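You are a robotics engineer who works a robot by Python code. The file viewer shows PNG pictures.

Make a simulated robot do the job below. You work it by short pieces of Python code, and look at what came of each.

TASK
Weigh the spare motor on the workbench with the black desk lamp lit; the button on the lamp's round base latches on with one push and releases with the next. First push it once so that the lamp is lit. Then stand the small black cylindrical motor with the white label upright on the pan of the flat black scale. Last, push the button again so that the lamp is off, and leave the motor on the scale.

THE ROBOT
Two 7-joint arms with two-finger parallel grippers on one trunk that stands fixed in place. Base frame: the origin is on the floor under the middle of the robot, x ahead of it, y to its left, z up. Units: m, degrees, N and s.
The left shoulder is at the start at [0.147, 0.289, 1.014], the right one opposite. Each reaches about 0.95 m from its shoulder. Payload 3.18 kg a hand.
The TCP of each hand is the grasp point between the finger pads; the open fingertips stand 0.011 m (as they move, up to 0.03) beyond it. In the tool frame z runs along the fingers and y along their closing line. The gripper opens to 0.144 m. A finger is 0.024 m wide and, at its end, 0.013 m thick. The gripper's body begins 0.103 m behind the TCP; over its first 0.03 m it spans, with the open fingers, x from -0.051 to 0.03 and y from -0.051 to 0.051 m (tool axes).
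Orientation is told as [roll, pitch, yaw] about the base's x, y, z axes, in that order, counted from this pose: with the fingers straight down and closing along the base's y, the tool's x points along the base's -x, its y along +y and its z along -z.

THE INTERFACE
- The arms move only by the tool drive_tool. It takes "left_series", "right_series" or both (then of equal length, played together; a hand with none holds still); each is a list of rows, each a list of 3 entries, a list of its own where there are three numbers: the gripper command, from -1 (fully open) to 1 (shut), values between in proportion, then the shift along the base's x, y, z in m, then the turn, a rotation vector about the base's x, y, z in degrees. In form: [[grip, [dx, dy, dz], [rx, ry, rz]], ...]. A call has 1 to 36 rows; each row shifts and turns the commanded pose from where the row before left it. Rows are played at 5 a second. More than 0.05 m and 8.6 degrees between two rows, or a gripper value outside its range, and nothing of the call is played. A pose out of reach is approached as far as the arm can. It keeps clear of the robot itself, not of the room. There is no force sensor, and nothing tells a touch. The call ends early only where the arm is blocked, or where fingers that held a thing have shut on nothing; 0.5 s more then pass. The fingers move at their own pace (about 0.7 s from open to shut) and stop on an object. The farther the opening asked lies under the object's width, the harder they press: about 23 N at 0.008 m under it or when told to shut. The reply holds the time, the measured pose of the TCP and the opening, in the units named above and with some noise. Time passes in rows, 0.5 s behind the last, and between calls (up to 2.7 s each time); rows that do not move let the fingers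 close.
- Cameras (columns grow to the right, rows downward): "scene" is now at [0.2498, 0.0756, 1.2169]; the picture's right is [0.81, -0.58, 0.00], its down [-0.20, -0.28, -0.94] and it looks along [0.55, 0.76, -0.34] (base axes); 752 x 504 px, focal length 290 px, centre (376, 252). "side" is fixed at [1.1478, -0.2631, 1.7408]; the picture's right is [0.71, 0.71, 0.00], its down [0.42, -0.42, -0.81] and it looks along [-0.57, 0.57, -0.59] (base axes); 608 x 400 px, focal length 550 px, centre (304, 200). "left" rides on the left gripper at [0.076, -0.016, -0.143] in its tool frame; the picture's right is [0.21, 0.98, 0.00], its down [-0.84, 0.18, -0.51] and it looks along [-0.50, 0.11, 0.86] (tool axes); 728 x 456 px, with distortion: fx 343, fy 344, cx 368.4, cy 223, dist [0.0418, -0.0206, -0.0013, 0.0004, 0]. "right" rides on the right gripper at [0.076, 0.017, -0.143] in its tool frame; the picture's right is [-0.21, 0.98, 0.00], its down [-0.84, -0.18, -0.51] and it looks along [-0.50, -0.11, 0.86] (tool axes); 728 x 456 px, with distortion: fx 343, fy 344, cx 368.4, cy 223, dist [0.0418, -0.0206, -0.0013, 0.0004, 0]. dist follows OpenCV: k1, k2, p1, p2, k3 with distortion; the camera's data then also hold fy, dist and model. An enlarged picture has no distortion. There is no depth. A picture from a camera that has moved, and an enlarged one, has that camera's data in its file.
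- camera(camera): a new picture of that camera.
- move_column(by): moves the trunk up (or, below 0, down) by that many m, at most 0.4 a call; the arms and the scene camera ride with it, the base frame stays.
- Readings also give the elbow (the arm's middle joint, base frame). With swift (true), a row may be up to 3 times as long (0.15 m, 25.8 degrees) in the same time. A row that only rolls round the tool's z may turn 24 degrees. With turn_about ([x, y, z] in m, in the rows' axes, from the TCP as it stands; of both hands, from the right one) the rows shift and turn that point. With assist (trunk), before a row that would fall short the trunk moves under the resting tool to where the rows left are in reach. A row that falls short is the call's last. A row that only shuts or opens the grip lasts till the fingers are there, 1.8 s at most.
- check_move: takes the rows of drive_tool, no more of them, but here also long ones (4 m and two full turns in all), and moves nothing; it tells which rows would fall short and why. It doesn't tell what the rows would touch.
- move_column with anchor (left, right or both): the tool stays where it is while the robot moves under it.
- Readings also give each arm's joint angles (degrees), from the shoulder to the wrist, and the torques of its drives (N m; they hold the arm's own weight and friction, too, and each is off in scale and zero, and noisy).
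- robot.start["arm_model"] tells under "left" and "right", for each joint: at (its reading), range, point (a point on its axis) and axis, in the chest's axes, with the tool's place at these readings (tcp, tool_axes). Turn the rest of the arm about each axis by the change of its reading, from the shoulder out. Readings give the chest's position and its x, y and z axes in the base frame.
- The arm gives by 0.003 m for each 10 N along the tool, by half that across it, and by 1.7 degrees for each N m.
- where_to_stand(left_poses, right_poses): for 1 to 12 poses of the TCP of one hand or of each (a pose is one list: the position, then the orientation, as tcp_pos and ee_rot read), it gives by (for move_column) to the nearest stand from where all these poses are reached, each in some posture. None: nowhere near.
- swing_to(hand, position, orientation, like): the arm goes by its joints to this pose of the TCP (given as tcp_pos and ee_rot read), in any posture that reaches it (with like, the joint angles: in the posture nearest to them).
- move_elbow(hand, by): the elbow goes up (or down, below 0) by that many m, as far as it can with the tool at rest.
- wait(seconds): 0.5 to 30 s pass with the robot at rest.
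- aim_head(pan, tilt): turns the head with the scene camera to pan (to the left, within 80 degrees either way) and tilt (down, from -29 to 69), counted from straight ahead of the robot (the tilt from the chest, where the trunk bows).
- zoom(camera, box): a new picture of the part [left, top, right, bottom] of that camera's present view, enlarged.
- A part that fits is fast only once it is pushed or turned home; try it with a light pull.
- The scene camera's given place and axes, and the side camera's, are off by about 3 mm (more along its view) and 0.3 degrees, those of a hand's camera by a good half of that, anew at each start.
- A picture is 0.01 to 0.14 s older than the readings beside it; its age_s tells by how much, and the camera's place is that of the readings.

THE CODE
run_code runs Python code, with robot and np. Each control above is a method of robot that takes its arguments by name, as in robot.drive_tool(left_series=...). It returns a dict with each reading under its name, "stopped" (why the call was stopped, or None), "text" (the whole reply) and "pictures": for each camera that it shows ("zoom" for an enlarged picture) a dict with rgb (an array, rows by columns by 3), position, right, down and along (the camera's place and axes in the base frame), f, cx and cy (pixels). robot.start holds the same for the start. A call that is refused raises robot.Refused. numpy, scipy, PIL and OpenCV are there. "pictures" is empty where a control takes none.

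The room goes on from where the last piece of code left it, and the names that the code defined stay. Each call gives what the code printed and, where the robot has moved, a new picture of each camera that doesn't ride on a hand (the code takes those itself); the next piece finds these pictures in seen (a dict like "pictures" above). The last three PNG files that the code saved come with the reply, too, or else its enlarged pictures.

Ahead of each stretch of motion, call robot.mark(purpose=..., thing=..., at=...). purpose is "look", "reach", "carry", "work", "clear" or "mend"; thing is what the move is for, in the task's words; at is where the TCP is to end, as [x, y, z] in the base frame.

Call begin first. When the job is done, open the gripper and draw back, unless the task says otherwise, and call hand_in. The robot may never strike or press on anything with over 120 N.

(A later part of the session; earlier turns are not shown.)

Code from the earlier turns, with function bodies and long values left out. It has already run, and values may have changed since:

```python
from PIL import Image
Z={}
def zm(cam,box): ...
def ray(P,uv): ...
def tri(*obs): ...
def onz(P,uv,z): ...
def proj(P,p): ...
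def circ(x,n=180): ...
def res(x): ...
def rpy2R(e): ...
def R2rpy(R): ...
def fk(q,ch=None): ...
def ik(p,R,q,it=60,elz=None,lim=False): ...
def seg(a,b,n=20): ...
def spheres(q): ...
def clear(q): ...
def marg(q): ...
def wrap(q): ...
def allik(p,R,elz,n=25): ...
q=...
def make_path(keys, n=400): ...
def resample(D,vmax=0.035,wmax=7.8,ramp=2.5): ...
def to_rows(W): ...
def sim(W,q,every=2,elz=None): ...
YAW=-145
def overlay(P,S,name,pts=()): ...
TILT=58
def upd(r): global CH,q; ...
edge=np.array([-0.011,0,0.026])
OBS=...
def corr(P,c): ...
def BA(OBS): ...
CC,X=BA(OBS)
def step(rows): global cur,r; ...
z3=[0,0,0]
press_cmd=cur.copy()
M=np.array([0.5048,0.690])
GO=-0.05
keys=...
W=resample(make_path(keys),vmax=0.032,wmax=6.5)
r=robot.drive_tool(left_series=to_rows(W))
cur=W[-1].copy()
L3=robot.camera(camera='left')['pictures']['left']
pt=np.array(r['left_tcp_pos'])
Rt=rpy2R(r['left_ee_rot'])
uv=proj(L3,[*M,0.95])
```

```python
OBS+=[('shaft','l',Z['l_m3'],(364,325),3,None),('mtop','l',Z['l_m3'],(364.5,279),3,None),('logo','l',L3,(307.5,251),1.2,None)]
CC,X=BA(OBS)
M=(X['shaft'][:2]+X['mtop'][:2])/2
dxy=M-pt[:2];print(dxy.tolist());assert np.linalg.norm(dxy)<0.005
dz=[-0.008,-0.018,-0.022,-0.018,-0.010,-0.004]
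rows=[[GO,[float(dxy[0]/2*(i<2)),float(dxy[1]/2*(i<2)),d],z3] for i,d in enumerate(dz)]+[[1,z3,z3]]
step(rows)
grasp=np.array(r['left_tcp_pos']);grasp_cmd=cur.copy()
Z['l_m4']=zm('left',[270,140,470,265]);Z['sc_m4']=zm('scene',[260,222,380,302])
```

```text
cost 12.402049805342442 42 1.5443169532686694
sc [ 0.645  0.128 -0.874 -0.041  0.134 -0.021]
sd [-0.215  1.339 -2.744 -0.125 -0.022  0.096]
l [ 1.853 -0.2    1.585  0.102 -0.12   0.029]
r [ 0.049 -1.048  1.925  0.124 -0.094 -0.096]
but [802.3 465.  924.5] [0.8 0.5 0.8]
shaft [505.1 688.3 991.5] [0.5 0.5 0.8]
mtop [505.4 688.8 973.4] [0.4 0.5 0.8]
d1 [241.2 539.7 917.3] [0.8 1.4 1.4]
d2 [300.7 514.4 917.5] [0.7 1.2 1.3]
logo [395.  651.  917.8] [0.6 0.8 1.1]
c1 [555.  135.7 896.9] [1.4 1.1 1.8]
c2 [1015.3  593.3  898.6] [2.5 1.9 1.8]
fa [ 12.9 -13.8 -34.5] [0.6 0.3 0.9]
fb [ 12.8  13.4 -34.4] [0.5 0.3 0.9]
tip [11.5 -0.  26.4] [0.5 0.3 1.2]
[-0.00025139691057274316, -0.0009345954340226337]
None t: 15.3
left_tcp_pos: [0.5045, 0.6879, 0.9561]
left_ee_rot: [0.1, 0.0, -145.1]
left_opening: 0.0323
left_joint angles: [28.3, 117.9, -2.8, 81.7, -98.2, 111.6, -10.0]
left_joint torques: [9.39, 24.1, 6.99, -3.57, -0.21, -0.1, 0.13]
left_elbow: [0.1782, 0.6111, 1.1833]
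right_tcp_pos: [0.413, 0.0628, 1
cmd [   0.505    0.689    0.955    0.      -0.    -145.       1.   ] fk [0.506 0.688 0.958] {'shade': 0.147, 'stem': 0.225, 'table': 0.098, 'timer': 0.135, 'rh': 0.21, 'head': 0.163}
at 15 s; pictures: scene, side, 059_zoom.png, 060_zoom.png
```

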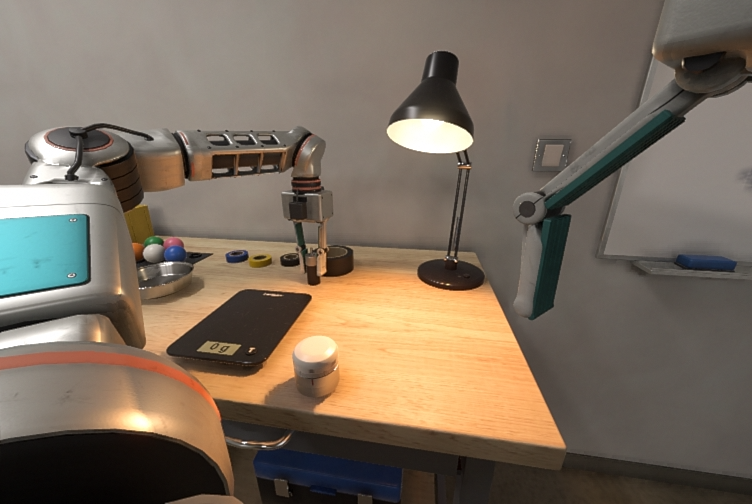

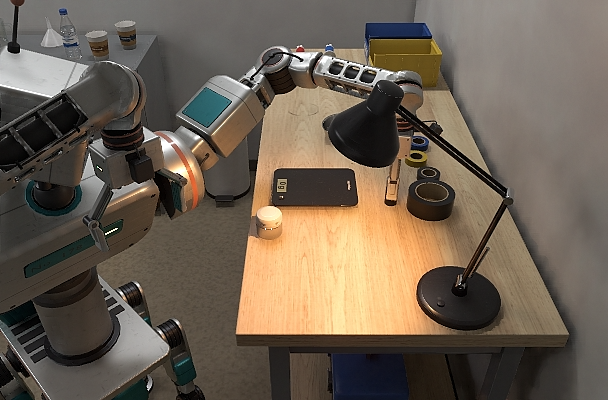

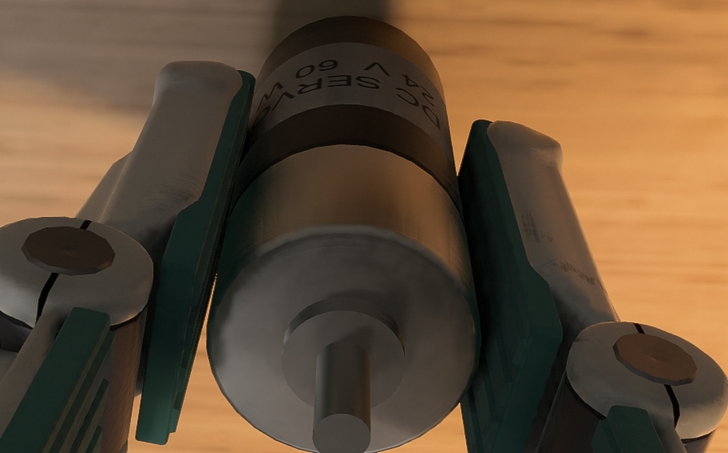

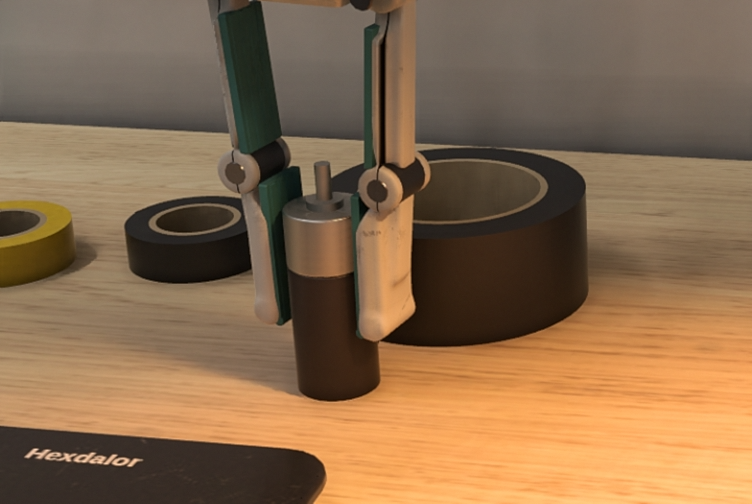

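```python
zb=[]
for P,uv in [(corr(Z['sc_mot'],CC['sc']),(340,420)),(corr(Z['sd_mot'],CC['sd']),(204,273.5))]:
    o,d=ray(P,uv);h=np.linalg.norm(M-o[:2])-0.016;zb.append(o[2]+d[2]*h/np.linalg.norm(d[:2]))
print('motor base z',zb)
Ps=corr(Z['sd_scale'],CC['sd']);cs=np.array([onz(Ps,uv,0.9176) for uv in [(112,82),(470,82),(487,247),(99,247)]]);SC=cs.mean(0)[:2]+0.012*np.array([.707,.707]);print(SC)
dh=0.9176-np.mean(zb);print(dh);assert 0.015<dh<0.024
zs=cur[2]+dh
keys=[(0,*cur),(0.2,*(cur[:2]*.97+SC*.03),cur[2]+0.028,0,0,YAW,1),(0.55,*(cur[:2]*.55+SC*.45),zs+0.033,0,0,YAW,1),(0.88,*(cur[:2]*.03+SC*.97),zs+0.02,0,0,YAW,1),(1,*SC,zs+0.005,0,0,YAW,1)]
W=resample(make_path(keys),vmax=0.025)
robot.mark(purpose='carry',thing='small black cylindrical motor with the white label',at=[float(SC[0]),float(SC[1]),float(zs)])
r=robot.drive_tool(left_series=to_rows(W));print(r['stopped'],r['text'][:300]);cur=W[-1].copy();upd(r)
Z['l_m5']=zm('left',[270,140,470,265]);Z['sc_m5']=zm('scene',[170,255,335,365]);Z['sd_m5']=zm('side',[262,140,372,212])
```

```text
motor base z [0.8999282861809393, 0.9000429238245026]
[0.343 0.594]
0.017614394997279015
None t: 18.2
left_tcp_pos: [0.3433, 0.5935, 0.9799]
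left_ee_rot: [0.1, -0.1, -145.1]
left_opening: 0.0323
left_joint angles: [75.1, 128.6, -32.6, 116.4, -97.6, 118.0, -2.1]
left_joint torques: [1.65, 14.36, 6.91, -4.18, -0.29, -0.03, 0.14]
left_elbow: [0.0069, 0.5854, 1.1815]
right_tcp_pos: [0.4129, 0.06
cmd [   0.343    0.594    0.978    0.       0.    -145.       1.   ] fk [0.343 0.594 0.981] {'shade': 0.179, 'stem': 0.282, 'table': 0.121, 'timer': 0.145, 'rh': 0.21, 'head': 0.164}
at 18 s; pictures: scene, side, 063_zoom.png, 064_zoom.png, 065_zoom.png
```

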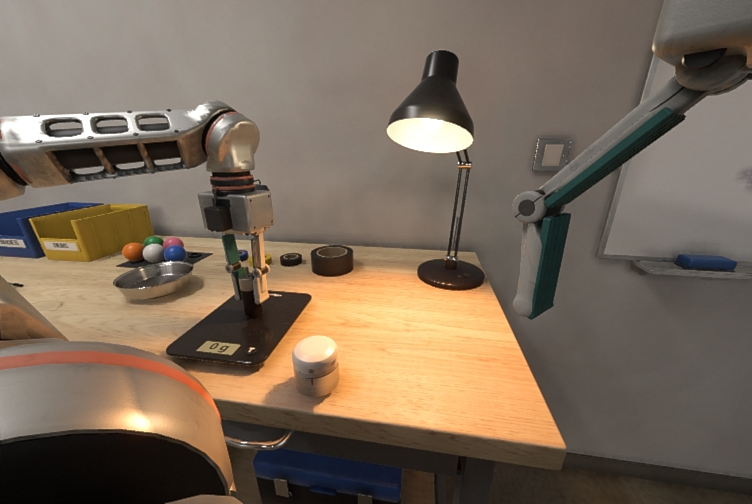

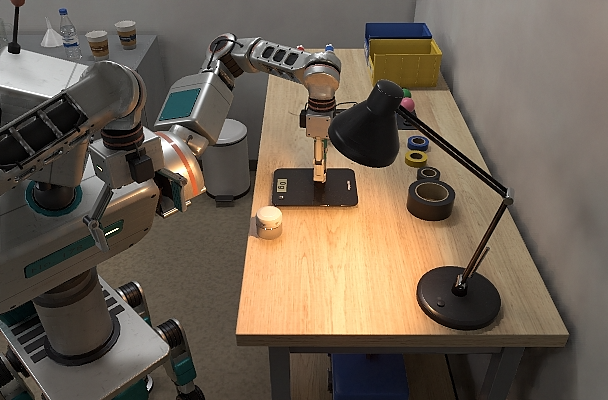

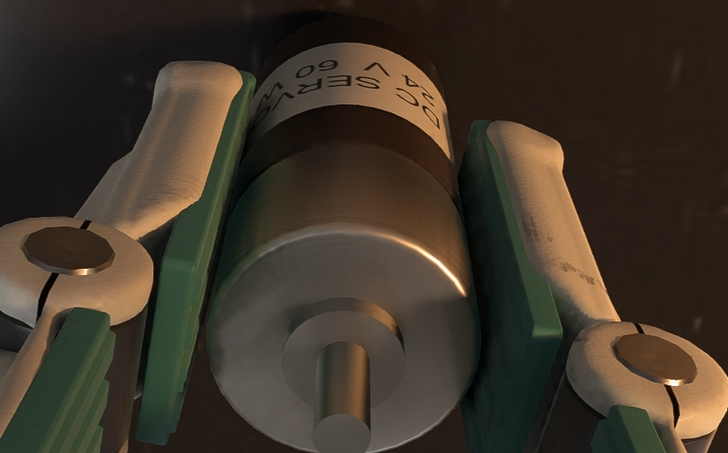

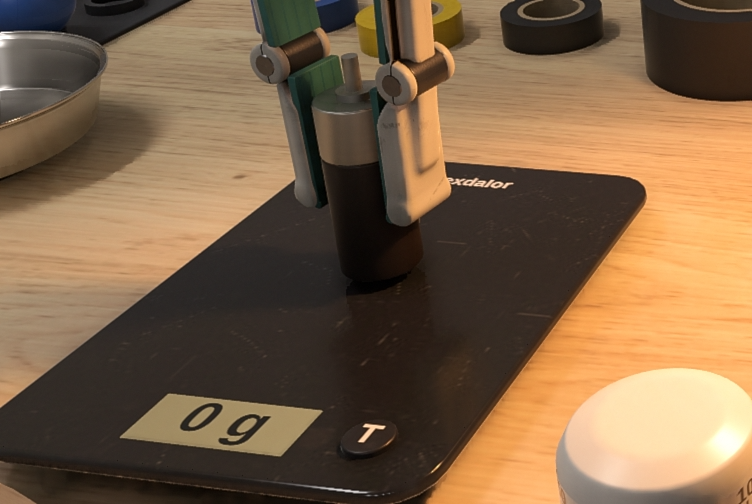

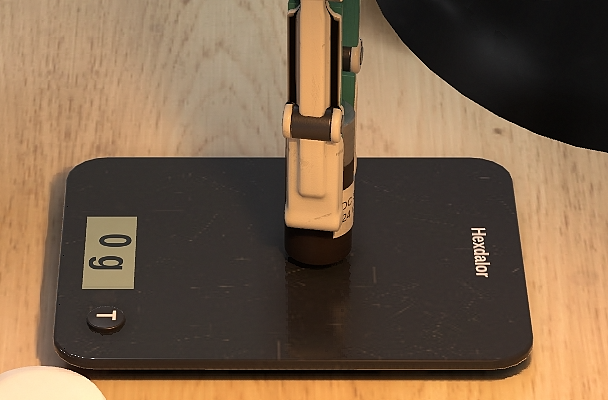

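```python
step([[1,[0,0,-0.004],z3],[1,[0,0,-0.003],z3]])
Z['sc_m6']=zm('scene',[170,255,335,365])
```

```text
None t: 19.0
left_tcp_pos: [0.3416, 0.5931, 0.9744]
left_ee_rot: [0.1, 0.0, -145.1]
left_opening: 0.0323
left_joint angles: [75.7, 128.3, -33.6, 117.0, -97.8, 117.3, -1.4]
left_joint torques: [-0.1, 12.75, 5.89, -3.62, -0.33, -0.25, 0.17]
left_elbow: [0.0086, 0.5847, 1.1771]
right_tcp_pos: [0.4128, 0.062
cmd [   0.343    0.594    0.971    0.       0.    -145.       1.   ] fk [0.343 0.594 0.975] {'shade': 0.179, 'stem': 0.283, 'table': 0.115, 'timer': 0.145, 'rh': 0.209, 'head': 0.163}
at 19 s; pictures: scene, side, 068_zoom.png
```

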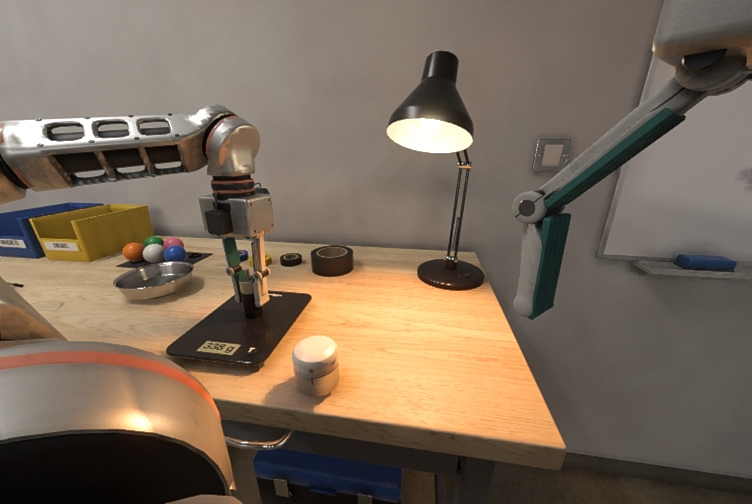

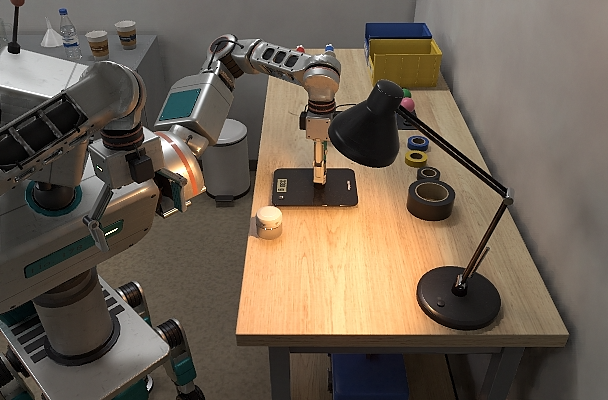

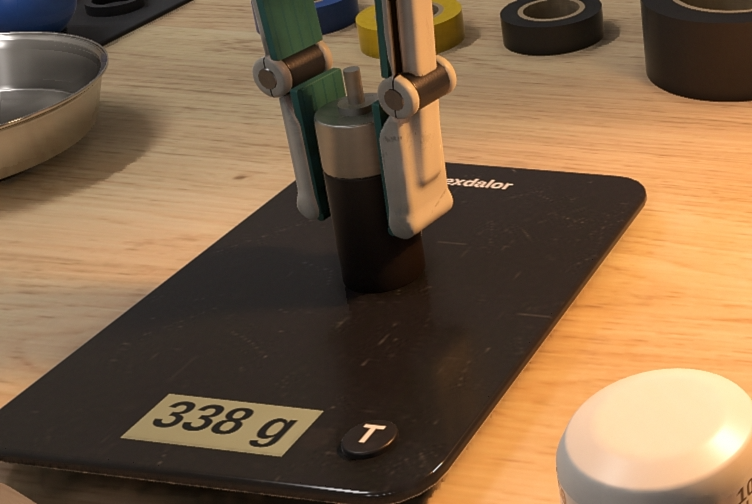

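```python
robot.mark(purpose='clear',thing='small black cylindrical motor with the white label',at=[0.353,0.594,1.055])
step([[0.3,z3,z3],[GO,[0,0,0.004],z3],[GO,[0,0,0.014],z3],[GO,[0,0,0.024],z3],[GO,[0.004,0,0.024],z3],[GO,[0.006,0,0.016],z3]])
Z['sc_m7']=zm('scene',[170,255,335,365])
hov2=press_cmd[:3]+[0,0,0.022]
keys=[(0,*cur),(0.3,0.44,0.55,1.045,0,20,YAW,0.6),(0.6,0.53,0.51,1.015,0,43,YAW,1),(0.85,0.625,0.487,0.988,0,TILT-1,YAW,1),(1.15,0.755,0.462,0.971,0,TILT,YAW,1),(1.25,*hov2,0,TILT,YAW,1)]
W=resample(make_path(keys),vmax=0.033,wmax=7);print(len(W))
qh=sim(W,q,1)
print(robot.check_move(left_series=to_rows(W))['text'])
```

```text
None t: 20.9
left_tcp_pos: [0.3543, 0.5935, 1.0542]
left_ee_rot: [0.1, -0.1, -144.9]
left_opening: 0.0756
left_joint angles: [64.6, 133.3, -20.7, 106.5, -93.9, 124.8, -10.1]
left_joint torques: [1.28, 16.16, 6.33, -4.78, -0.14, -0.08, 0.12]
left_elbow: [0.0273, 0.5596, 1.2222]
right_tcp_pos: [0.413, 0.06
cmd [   0.353    0.594    1.053    0.       0.    -145.      -0.05 ] fk [0.354 0.593 1.055] {'shade': 0.171, 'stem': 0.26, 'table': 0.168, 'timer': 0.145, 'rh': 0.21, 'head': 0.163}
19
0 [   0.353    0.594    1.053    0.       0.    -145.   ] [ 65. 133. -21. 107. -94. 124. -10.] 0.0 el [0.026 0.562 1.226] wr [0.353 0.594 1.304] {'shade': 0.173, 'stem': 0.262, 'table': 0.167, 'timer': 0.145, 'rh': 0.21, 'head': 0.163}
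1 [   0.358    0.591    1.053    0.       1.183 -145.   ] [ 65. 133. -20. 108. -94. 124.  -8.] 0.0 el [0.027 0.564 1.223] wr [0.354 0.588 1.304] {'shade': 0.168, 'stem': 0.258, 'table': 0.165, 'timer': 0.145, 'rh': 0.21, 'head': 0.163}
2 [   0.375    0.583    1.052    0.       4.801 -145.   ] [ 66. 131. -18. 110. -95. 121.  -3.] 0.0 el [0.031 0.571 1.216] wr [0.358 0.571 1.302] {'shade': 0.154, 'stem': 0.248, 'table': 0.161, 'timer': 0.145, 'rh': 0.21, 'head': 0.163}
3 [   0.401    0.569    1.05     0.      10.73  -145.   ] [ 66. 128. -14. 114. -97. 116.   6.] 0.0 el [0.04  0.581 1.206] wr [0.363 0.542 1.296] {'shade': 0.134, 'stem': 0.235, 'table': 0.155, 'timer': 0.145, 'rh': 0.21, 'head': 0.163}
4 [   0.428    0.556    1.047    0.      17.211 -145.   ] [  65.  125.  -10.  118. -100.  111.   15.] 0.0 el [0.051 0.591 1.197] wr [0.367 0.513 1.286] {'shade': 0.114, 'stem': 0.224, 'table': 0.149, 'timer': 0.145, 'rh': 0.21, 'head': 0.163}
5 [   0.455    0.543    1.042    0.      23.77  -145.   ] [  63.  122.   -6.  122. -104.  107.   24.] 0.0 el [0.064 0.598 1.191] wr [0.372 0.485 1.272] {'shade': 0.1, 'stem': 0.217, 'table': 0.146, 'timer': 0.145, 'rh': 0.21, 'head': 0.163}
6 [   0.478    0.531    1.034    0.      30.329 -145.   ] [  61.  120.   -3.  127. -109.  102.   33.] 0.0 el [0.077 0.604 1.186] wr [0.374 0.459 1.251] {'shade': 0.092, 'stem': 0.206, 'table': 0.143, 'timer': 0.132, 'rh': 0.21, 'head': 0.163}
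7 [   0.503    0.52     1.025    0.      36.887 -145.   ] [  56.  119.   -0.  132. -116.   98.   42.] 0.0001 el [0.093 0.608 1.184] wr [0.379 0.434 1.226] {'shade': 0.078, 'stem': 0.198, 'table': 0.142, 'timer': 0.11, 'rh': 0.209, 'head': 0.163}
8 [   0.53     0.51     1.015    0.      43.009 -145.   ] [  49.  118.    3.  135. -124.   94.   52.] 0.0 el [0.116 0.609 1.189] wr [0.39  0.412 1.199] {'shade': 0.069, 'stem': 0.191, 'table': 0.136, 'timer': 0.091, 'rh': 0.182, 'head': 0.163}
9 [   0.558    0.502    1.006    0.      48.674 -145.   ] [  40.  119.    8.  137. -132.   91.   61.] 0.0001 el [0.142 0.605 1.198] wr [0.404 0.394 1.172] {'shade': 0.066, 'stem': 0.186, 'table': 0.122, 'timer': 0.079, 'rh': 0.16, 'head': 0.163}
10 [   0.587    0.495    0.997    0.      53.717 -145.   ] [  30.  121.   12.  137. -141.   89.   70.] 0.0001 el [0.172 0.597 1.21 ] wr [0.421 0.379 1.146] {'shade': 0.07, 'stem': 0.184, 'table': 0.105, 'timer': 0.074, 'rh': 0.144, 'head': 0.163}
11 [   0.617    0.489    0.99     0.      56.716 -145.   ] [  21.  124.   16.  135. -146.   87.   76.] 0.0 el [0.204 0.586 1.22 ] wr [0.445 0.368 1.127] {'shade': 0.076, 'stem': 0.178, 'table': 0.091, 'timer': 0.08, 'rh': 0.136, 'head': 0.163}
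12 [   0.646    0.482    0.985    0.      57.304 -145.   ] [  13.  127.   20.  131. -147.   85.   79.] 0.0 el [0.234 0.574 1.227] wr [0.473 0.361 1.12 ] {'shade': 0.073, 'stem': 0.166, 'table': 0.085, 'timer': 0.098, 'rh': 0.134, 'head': 0.163}
13 [   0.677    0.476    0.981    0.      57.623 -145.   ] [   7.  130.   24.  126. -147.   83.   81.] 0.0 el [0.262 0.561 1.231] wr [0.503 0.355 1.115] {'shade': 0.068, 'stem': 0.154, 'table': 0.08, 'timer': 0.12, 'rh': 0.136, 'head': 0.163}
14 [   0.707    0.471    0.978    0.      57.846 -145.   ] [   2.  133.   27.  121. -146.   81.   82.] 0.0 el [0.288 0.547 1.232] wr [0.533 0.349 1.111] {'shade': 0.064, 'stem': 0.139, 'table': 0.077, 'timer': 0.123, 'rh': 0.142, 'head': 0.163}
15 [   0.737    0.465    0.974    0.      57.975 -145.   ] [  -3.  135.   29.  115. -145.   79.   83.] 0.0 el [0.313 0.534 1.231] wr [0.563 0.343 1.107] {'shade': 0.057, 'stem': 0.117, 'table': 0.073, 'timer': 0.115, 'rh': 0.152, 'head': 0.163}
16 [   0.765    0.46     0.969    0.      58.    -145.   ] [  -8.  138.   31.  110. -144.   77.   83.] 0.0 el [0.336 0.52  1.226] wr [0.591 0.338 1.102] {'shade': 0.048, 'stem': 0.098, 'table': 0.067, 'timer': 0.108, 'rh': 0.165, 'head': 0.163}
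17 [   0.783    0.458    0.963    0.      58.    -145.   ] [ -11.  140.   32.  106. -143.   76.   83.] 0.0 el [0.35  0.512 1.222] wr [0.609 0.335 1.096] {'shade': 0.043, 'stem': 0.087, 'table': 0.061, 'timer': 0.103, 'rh': 0.174, 'head': 0.163}
18 [   0.789    0.457    0.961    0.      58.    -145.   ] [ -12.  140.   33.  105. -143.   76.   83.] 0.0001 el [0.355 0.51  1.22 ] wr [0.614 0.335 1.094] {'shade': 0.041, 'stem': 0.084, 'table': 0.059, 'timer': 0.101, 'rh': 0.177, 'head': 0.163}
every row is in reach
at 21 s; pictures: scene, side, 071_zoom.png
```

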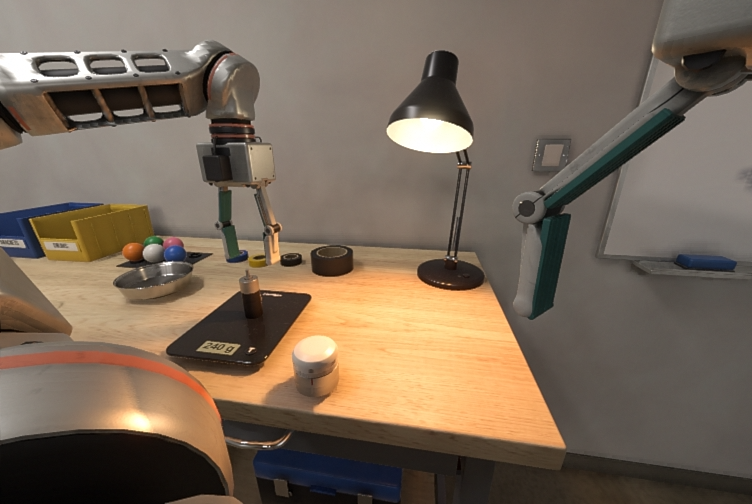

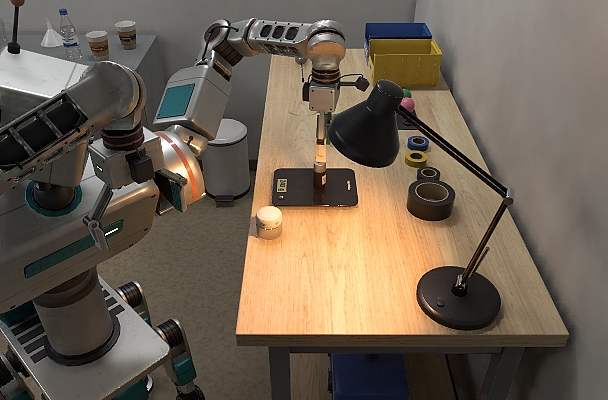

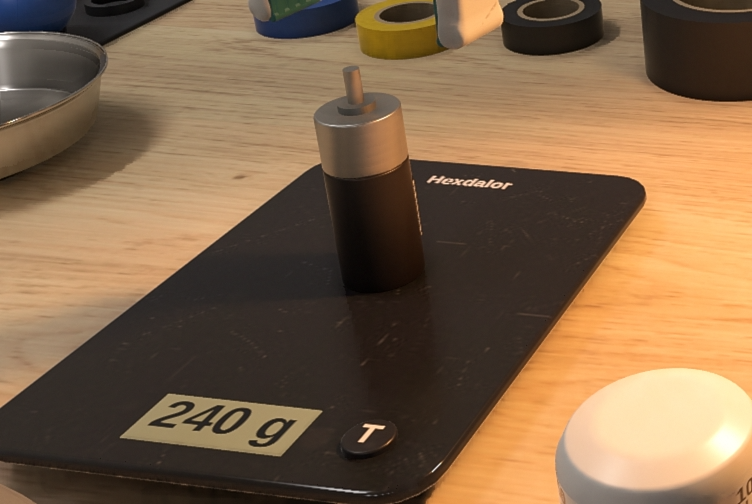

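```python
robot.mark(purpose='reach',thing="button on the lamp's round base",at=[float(x) for x in hov2])
r=robot.drive_tool(left_series=to_rows(W));print(r['stopped'],r['text'][:300]);cur=W[-1].copy();upd(r)
pt=np.array(r['left_tcp_pos']);Rt=rpy2R(r['left_ee_rot']);print('edge',(pt+Rt@edge).round(4).tolist())
Z['sd_b4']=zm('side',[385,255,485,321])
```

```text
None t: 25.0
left_tcp_pos: [0.7898, 0.4567, 0.9621]
left_ee_rot: [0.0, 57.6, -145.0]
left_opening: 0.0
left_joint angles: [-11.7, 140.2, 33.0, 104.6, -142.1, 75.4, 82.2]
left_joint torques: [18.05, 8.49, 6.58, -4.73, -1.39, -0.36, 0.17]
left_elbow: [0.3538, 0.5077, 1.2194]
right_tcp_pos: [0.413, 0.0628, 
cmd [   0.789    0.457    0.961    0.      58.    -145.       1.   ] fk [0.79  0.456 0.964] {'shade': 0.038, 'stem': 0.084, 'table': 0.063, 'timer': 0.102, 'rh': 0.178, 'head': 0.163}
edge [0.803, 0.4659, 0.9389]
at 25 s; pictures: scene, side, 075_zoom.png
```

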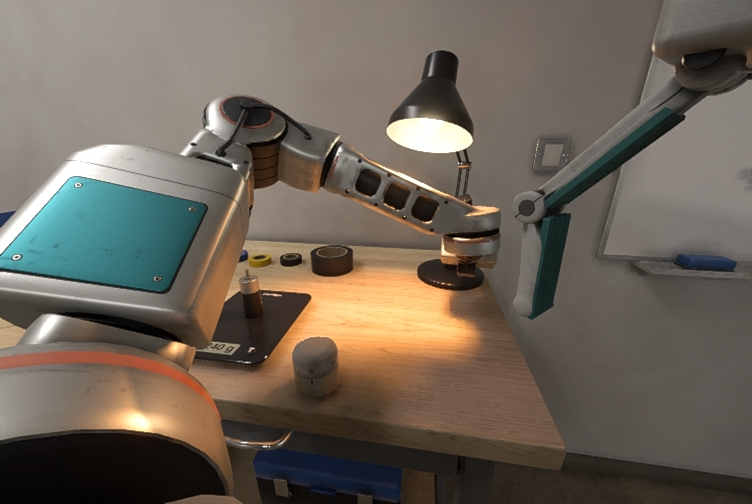

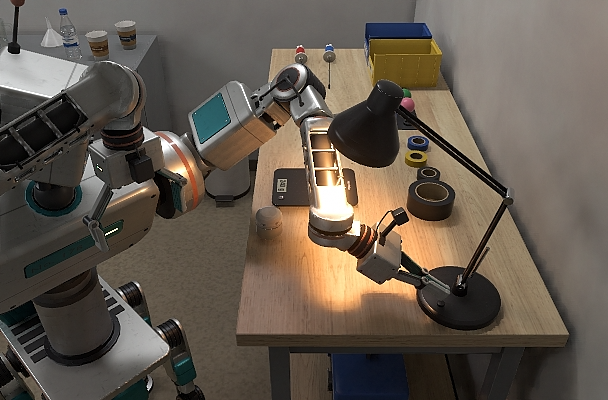

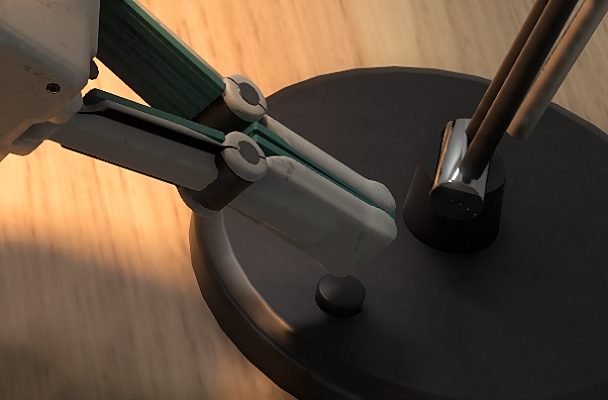

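```python
robot.mark(purpose='work',thing="button on the lamp's round base",at=[0.789,0.456,0.942])
step([[1,[0,0,d],z3] for d in (-0.005,-0.006,-0.005,-0.003,-0.002)])
pt=np.array(r['left_tcp_pos']);Rt=rpy2R(r['left_ee_rot']);print('edge',(pt+Rt@edge).round(4).tolist())
Z['sd_b5']=zm('side',[385,255,485,321])
```

```text
None t: 26.4
left_tcp_pos: [0.7897, 0.4562, 0.9466]
left_ee_rot: [0.3, 58.5, -144.8]
left_opening: 0.0
left_joint angles: [-13.6, 140.1, 32.4, 105.6, -145.5, 75.4, 85.7]
left_joint torques: [13.03, 8.11, 4.8, -1.2, 0.8, -0.14, 0.15]
left_elbow: [0.3595, 0.5079, 1.2116]
right_tcp_pos: [0.4128, 0.0627, 1.1
cmd [   0.789    0.457    0.94     0.      58.    -145.       1.   ] fk [0.79  0.457 0.947] {'shade': 0.048, 'stem': 0.081, 'table': 0.044, 'timer': 0.099, 'rh': 0.18, 'head': 0.163}
edge [0.8032, 0.4656, 0.9236]
at 26 s; pictures: scene, side, 078_zoom.png
```

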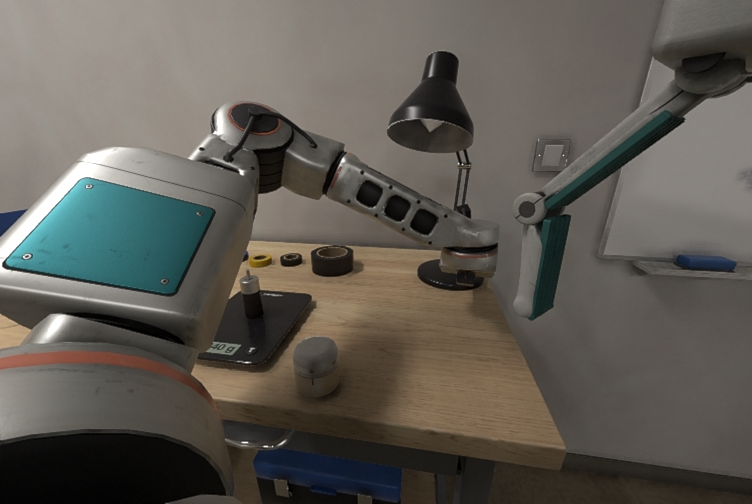

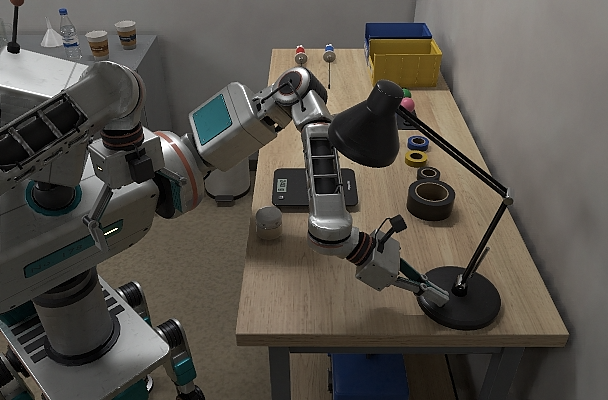

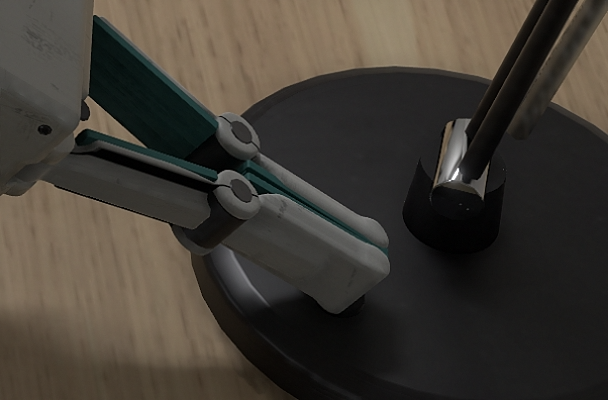

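```python
keys=[(0,*cur),(0.1,0.786,0.456,0.962,0,TILT,YAW,1),(0.2,0.755,0.462,0.972,0,TILT,YAW,1),(0.55,0.65,0.48,0.988,0,56,YAW,-0.3),(0.9,0.555,0.495,1.01,0,48,YAW,-1)]
W=resample(make_path(keys),vmax=0.03,wmax=6.5);W[:,6]=np.clip(W[:,6],-1,1)
qq=q.copy();mn=1
for w in W:
    qq,e=ik(w[:3],rpy2R(w[3:6]),qq,lim=True);mn=min(mn,clear(qq)['shade'],clear(qq)['timer'])
print(mn);assert mn>0.035
robot.mark(purpose='clear',thing="button on the lamp's round base",at=[0.555,0.495,1.01])
r=robot.drive_tool(left_series=to_rows(W));print(r['stopped'],r['text'][:300]);cur=W[-1].copy();upd(r)
a=zm('scene',[170,255,335,365]);b=zm('side',[400,245,520,340]);c=zm('side',[300,65,540,225])
```

```text
0.041
None t: 29.3
left_tcp_pos: [0.5545, 0.4953, 1.012]
left_ee_rot: [0.1, 48.0, -144.8]
left_opening: 0.1423
left_joint angles: [39.1, 118.9, 10.5, 136.4, -130.9, 93.0, 59.9]
left_joint torques: [6.6, 15.76, 6.06, -4.77, -1.17, -0.54, 0.16]
left_elbow: [0.1468, 0.6045, 1.1956]
right_tcp_pos: [0.413, 0.0628, 
cmd [   0.555    0.495    1.01     0.      48.    -145.      -1.   ] fk [0.556 0.495 1.013] {'shade': 0.061, 'stem': 0.182, 'table': 0.129, 'timer': 0.083, 'rh': 0.155, 'head': 0.163}
at 29 s; pictures: scene, side, 081_zoom.png, 082_zoom.png, 083_zoom.png
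```

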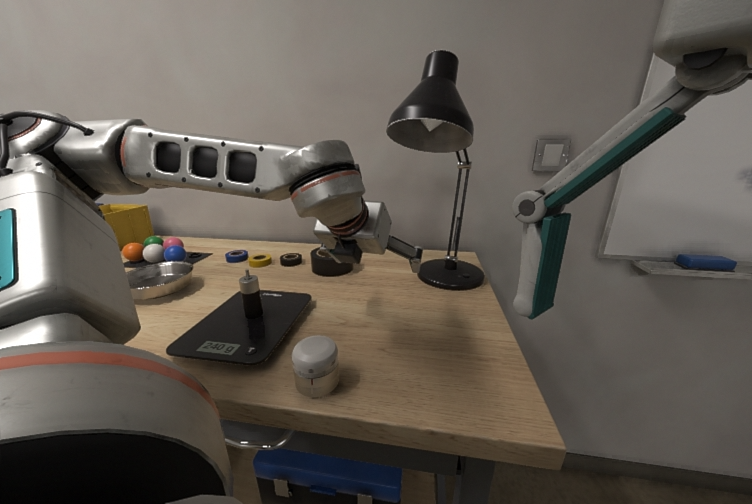

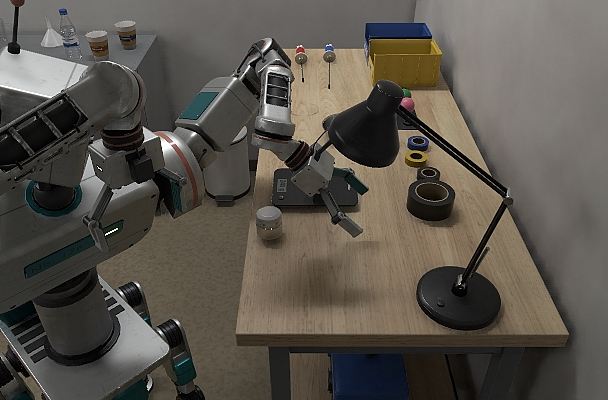

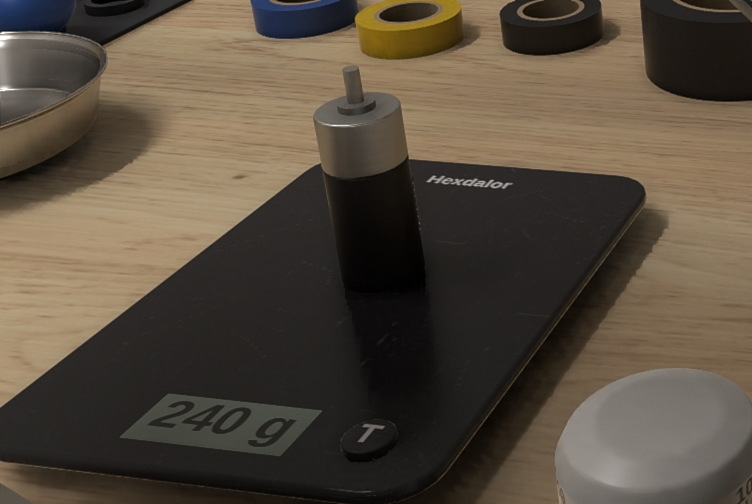

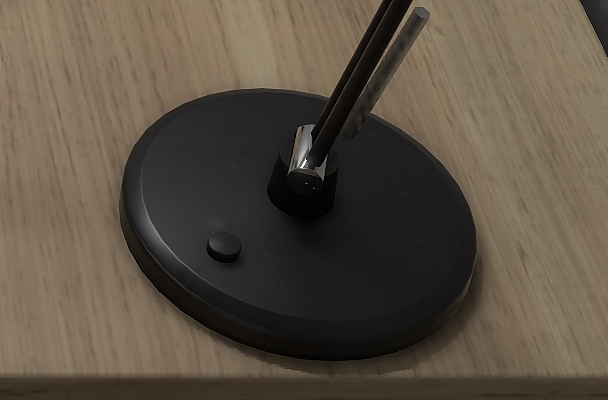

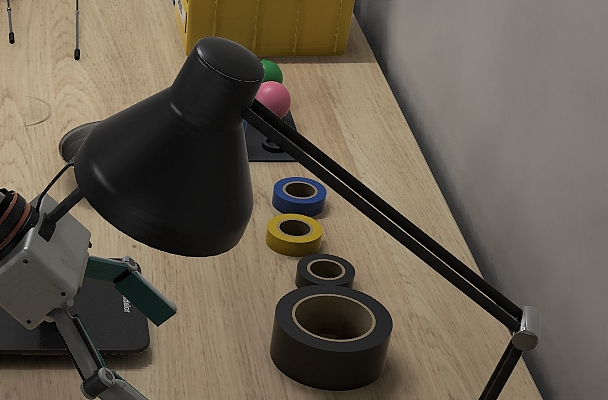

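Request:
hand_in()

```text
Handed in.
```

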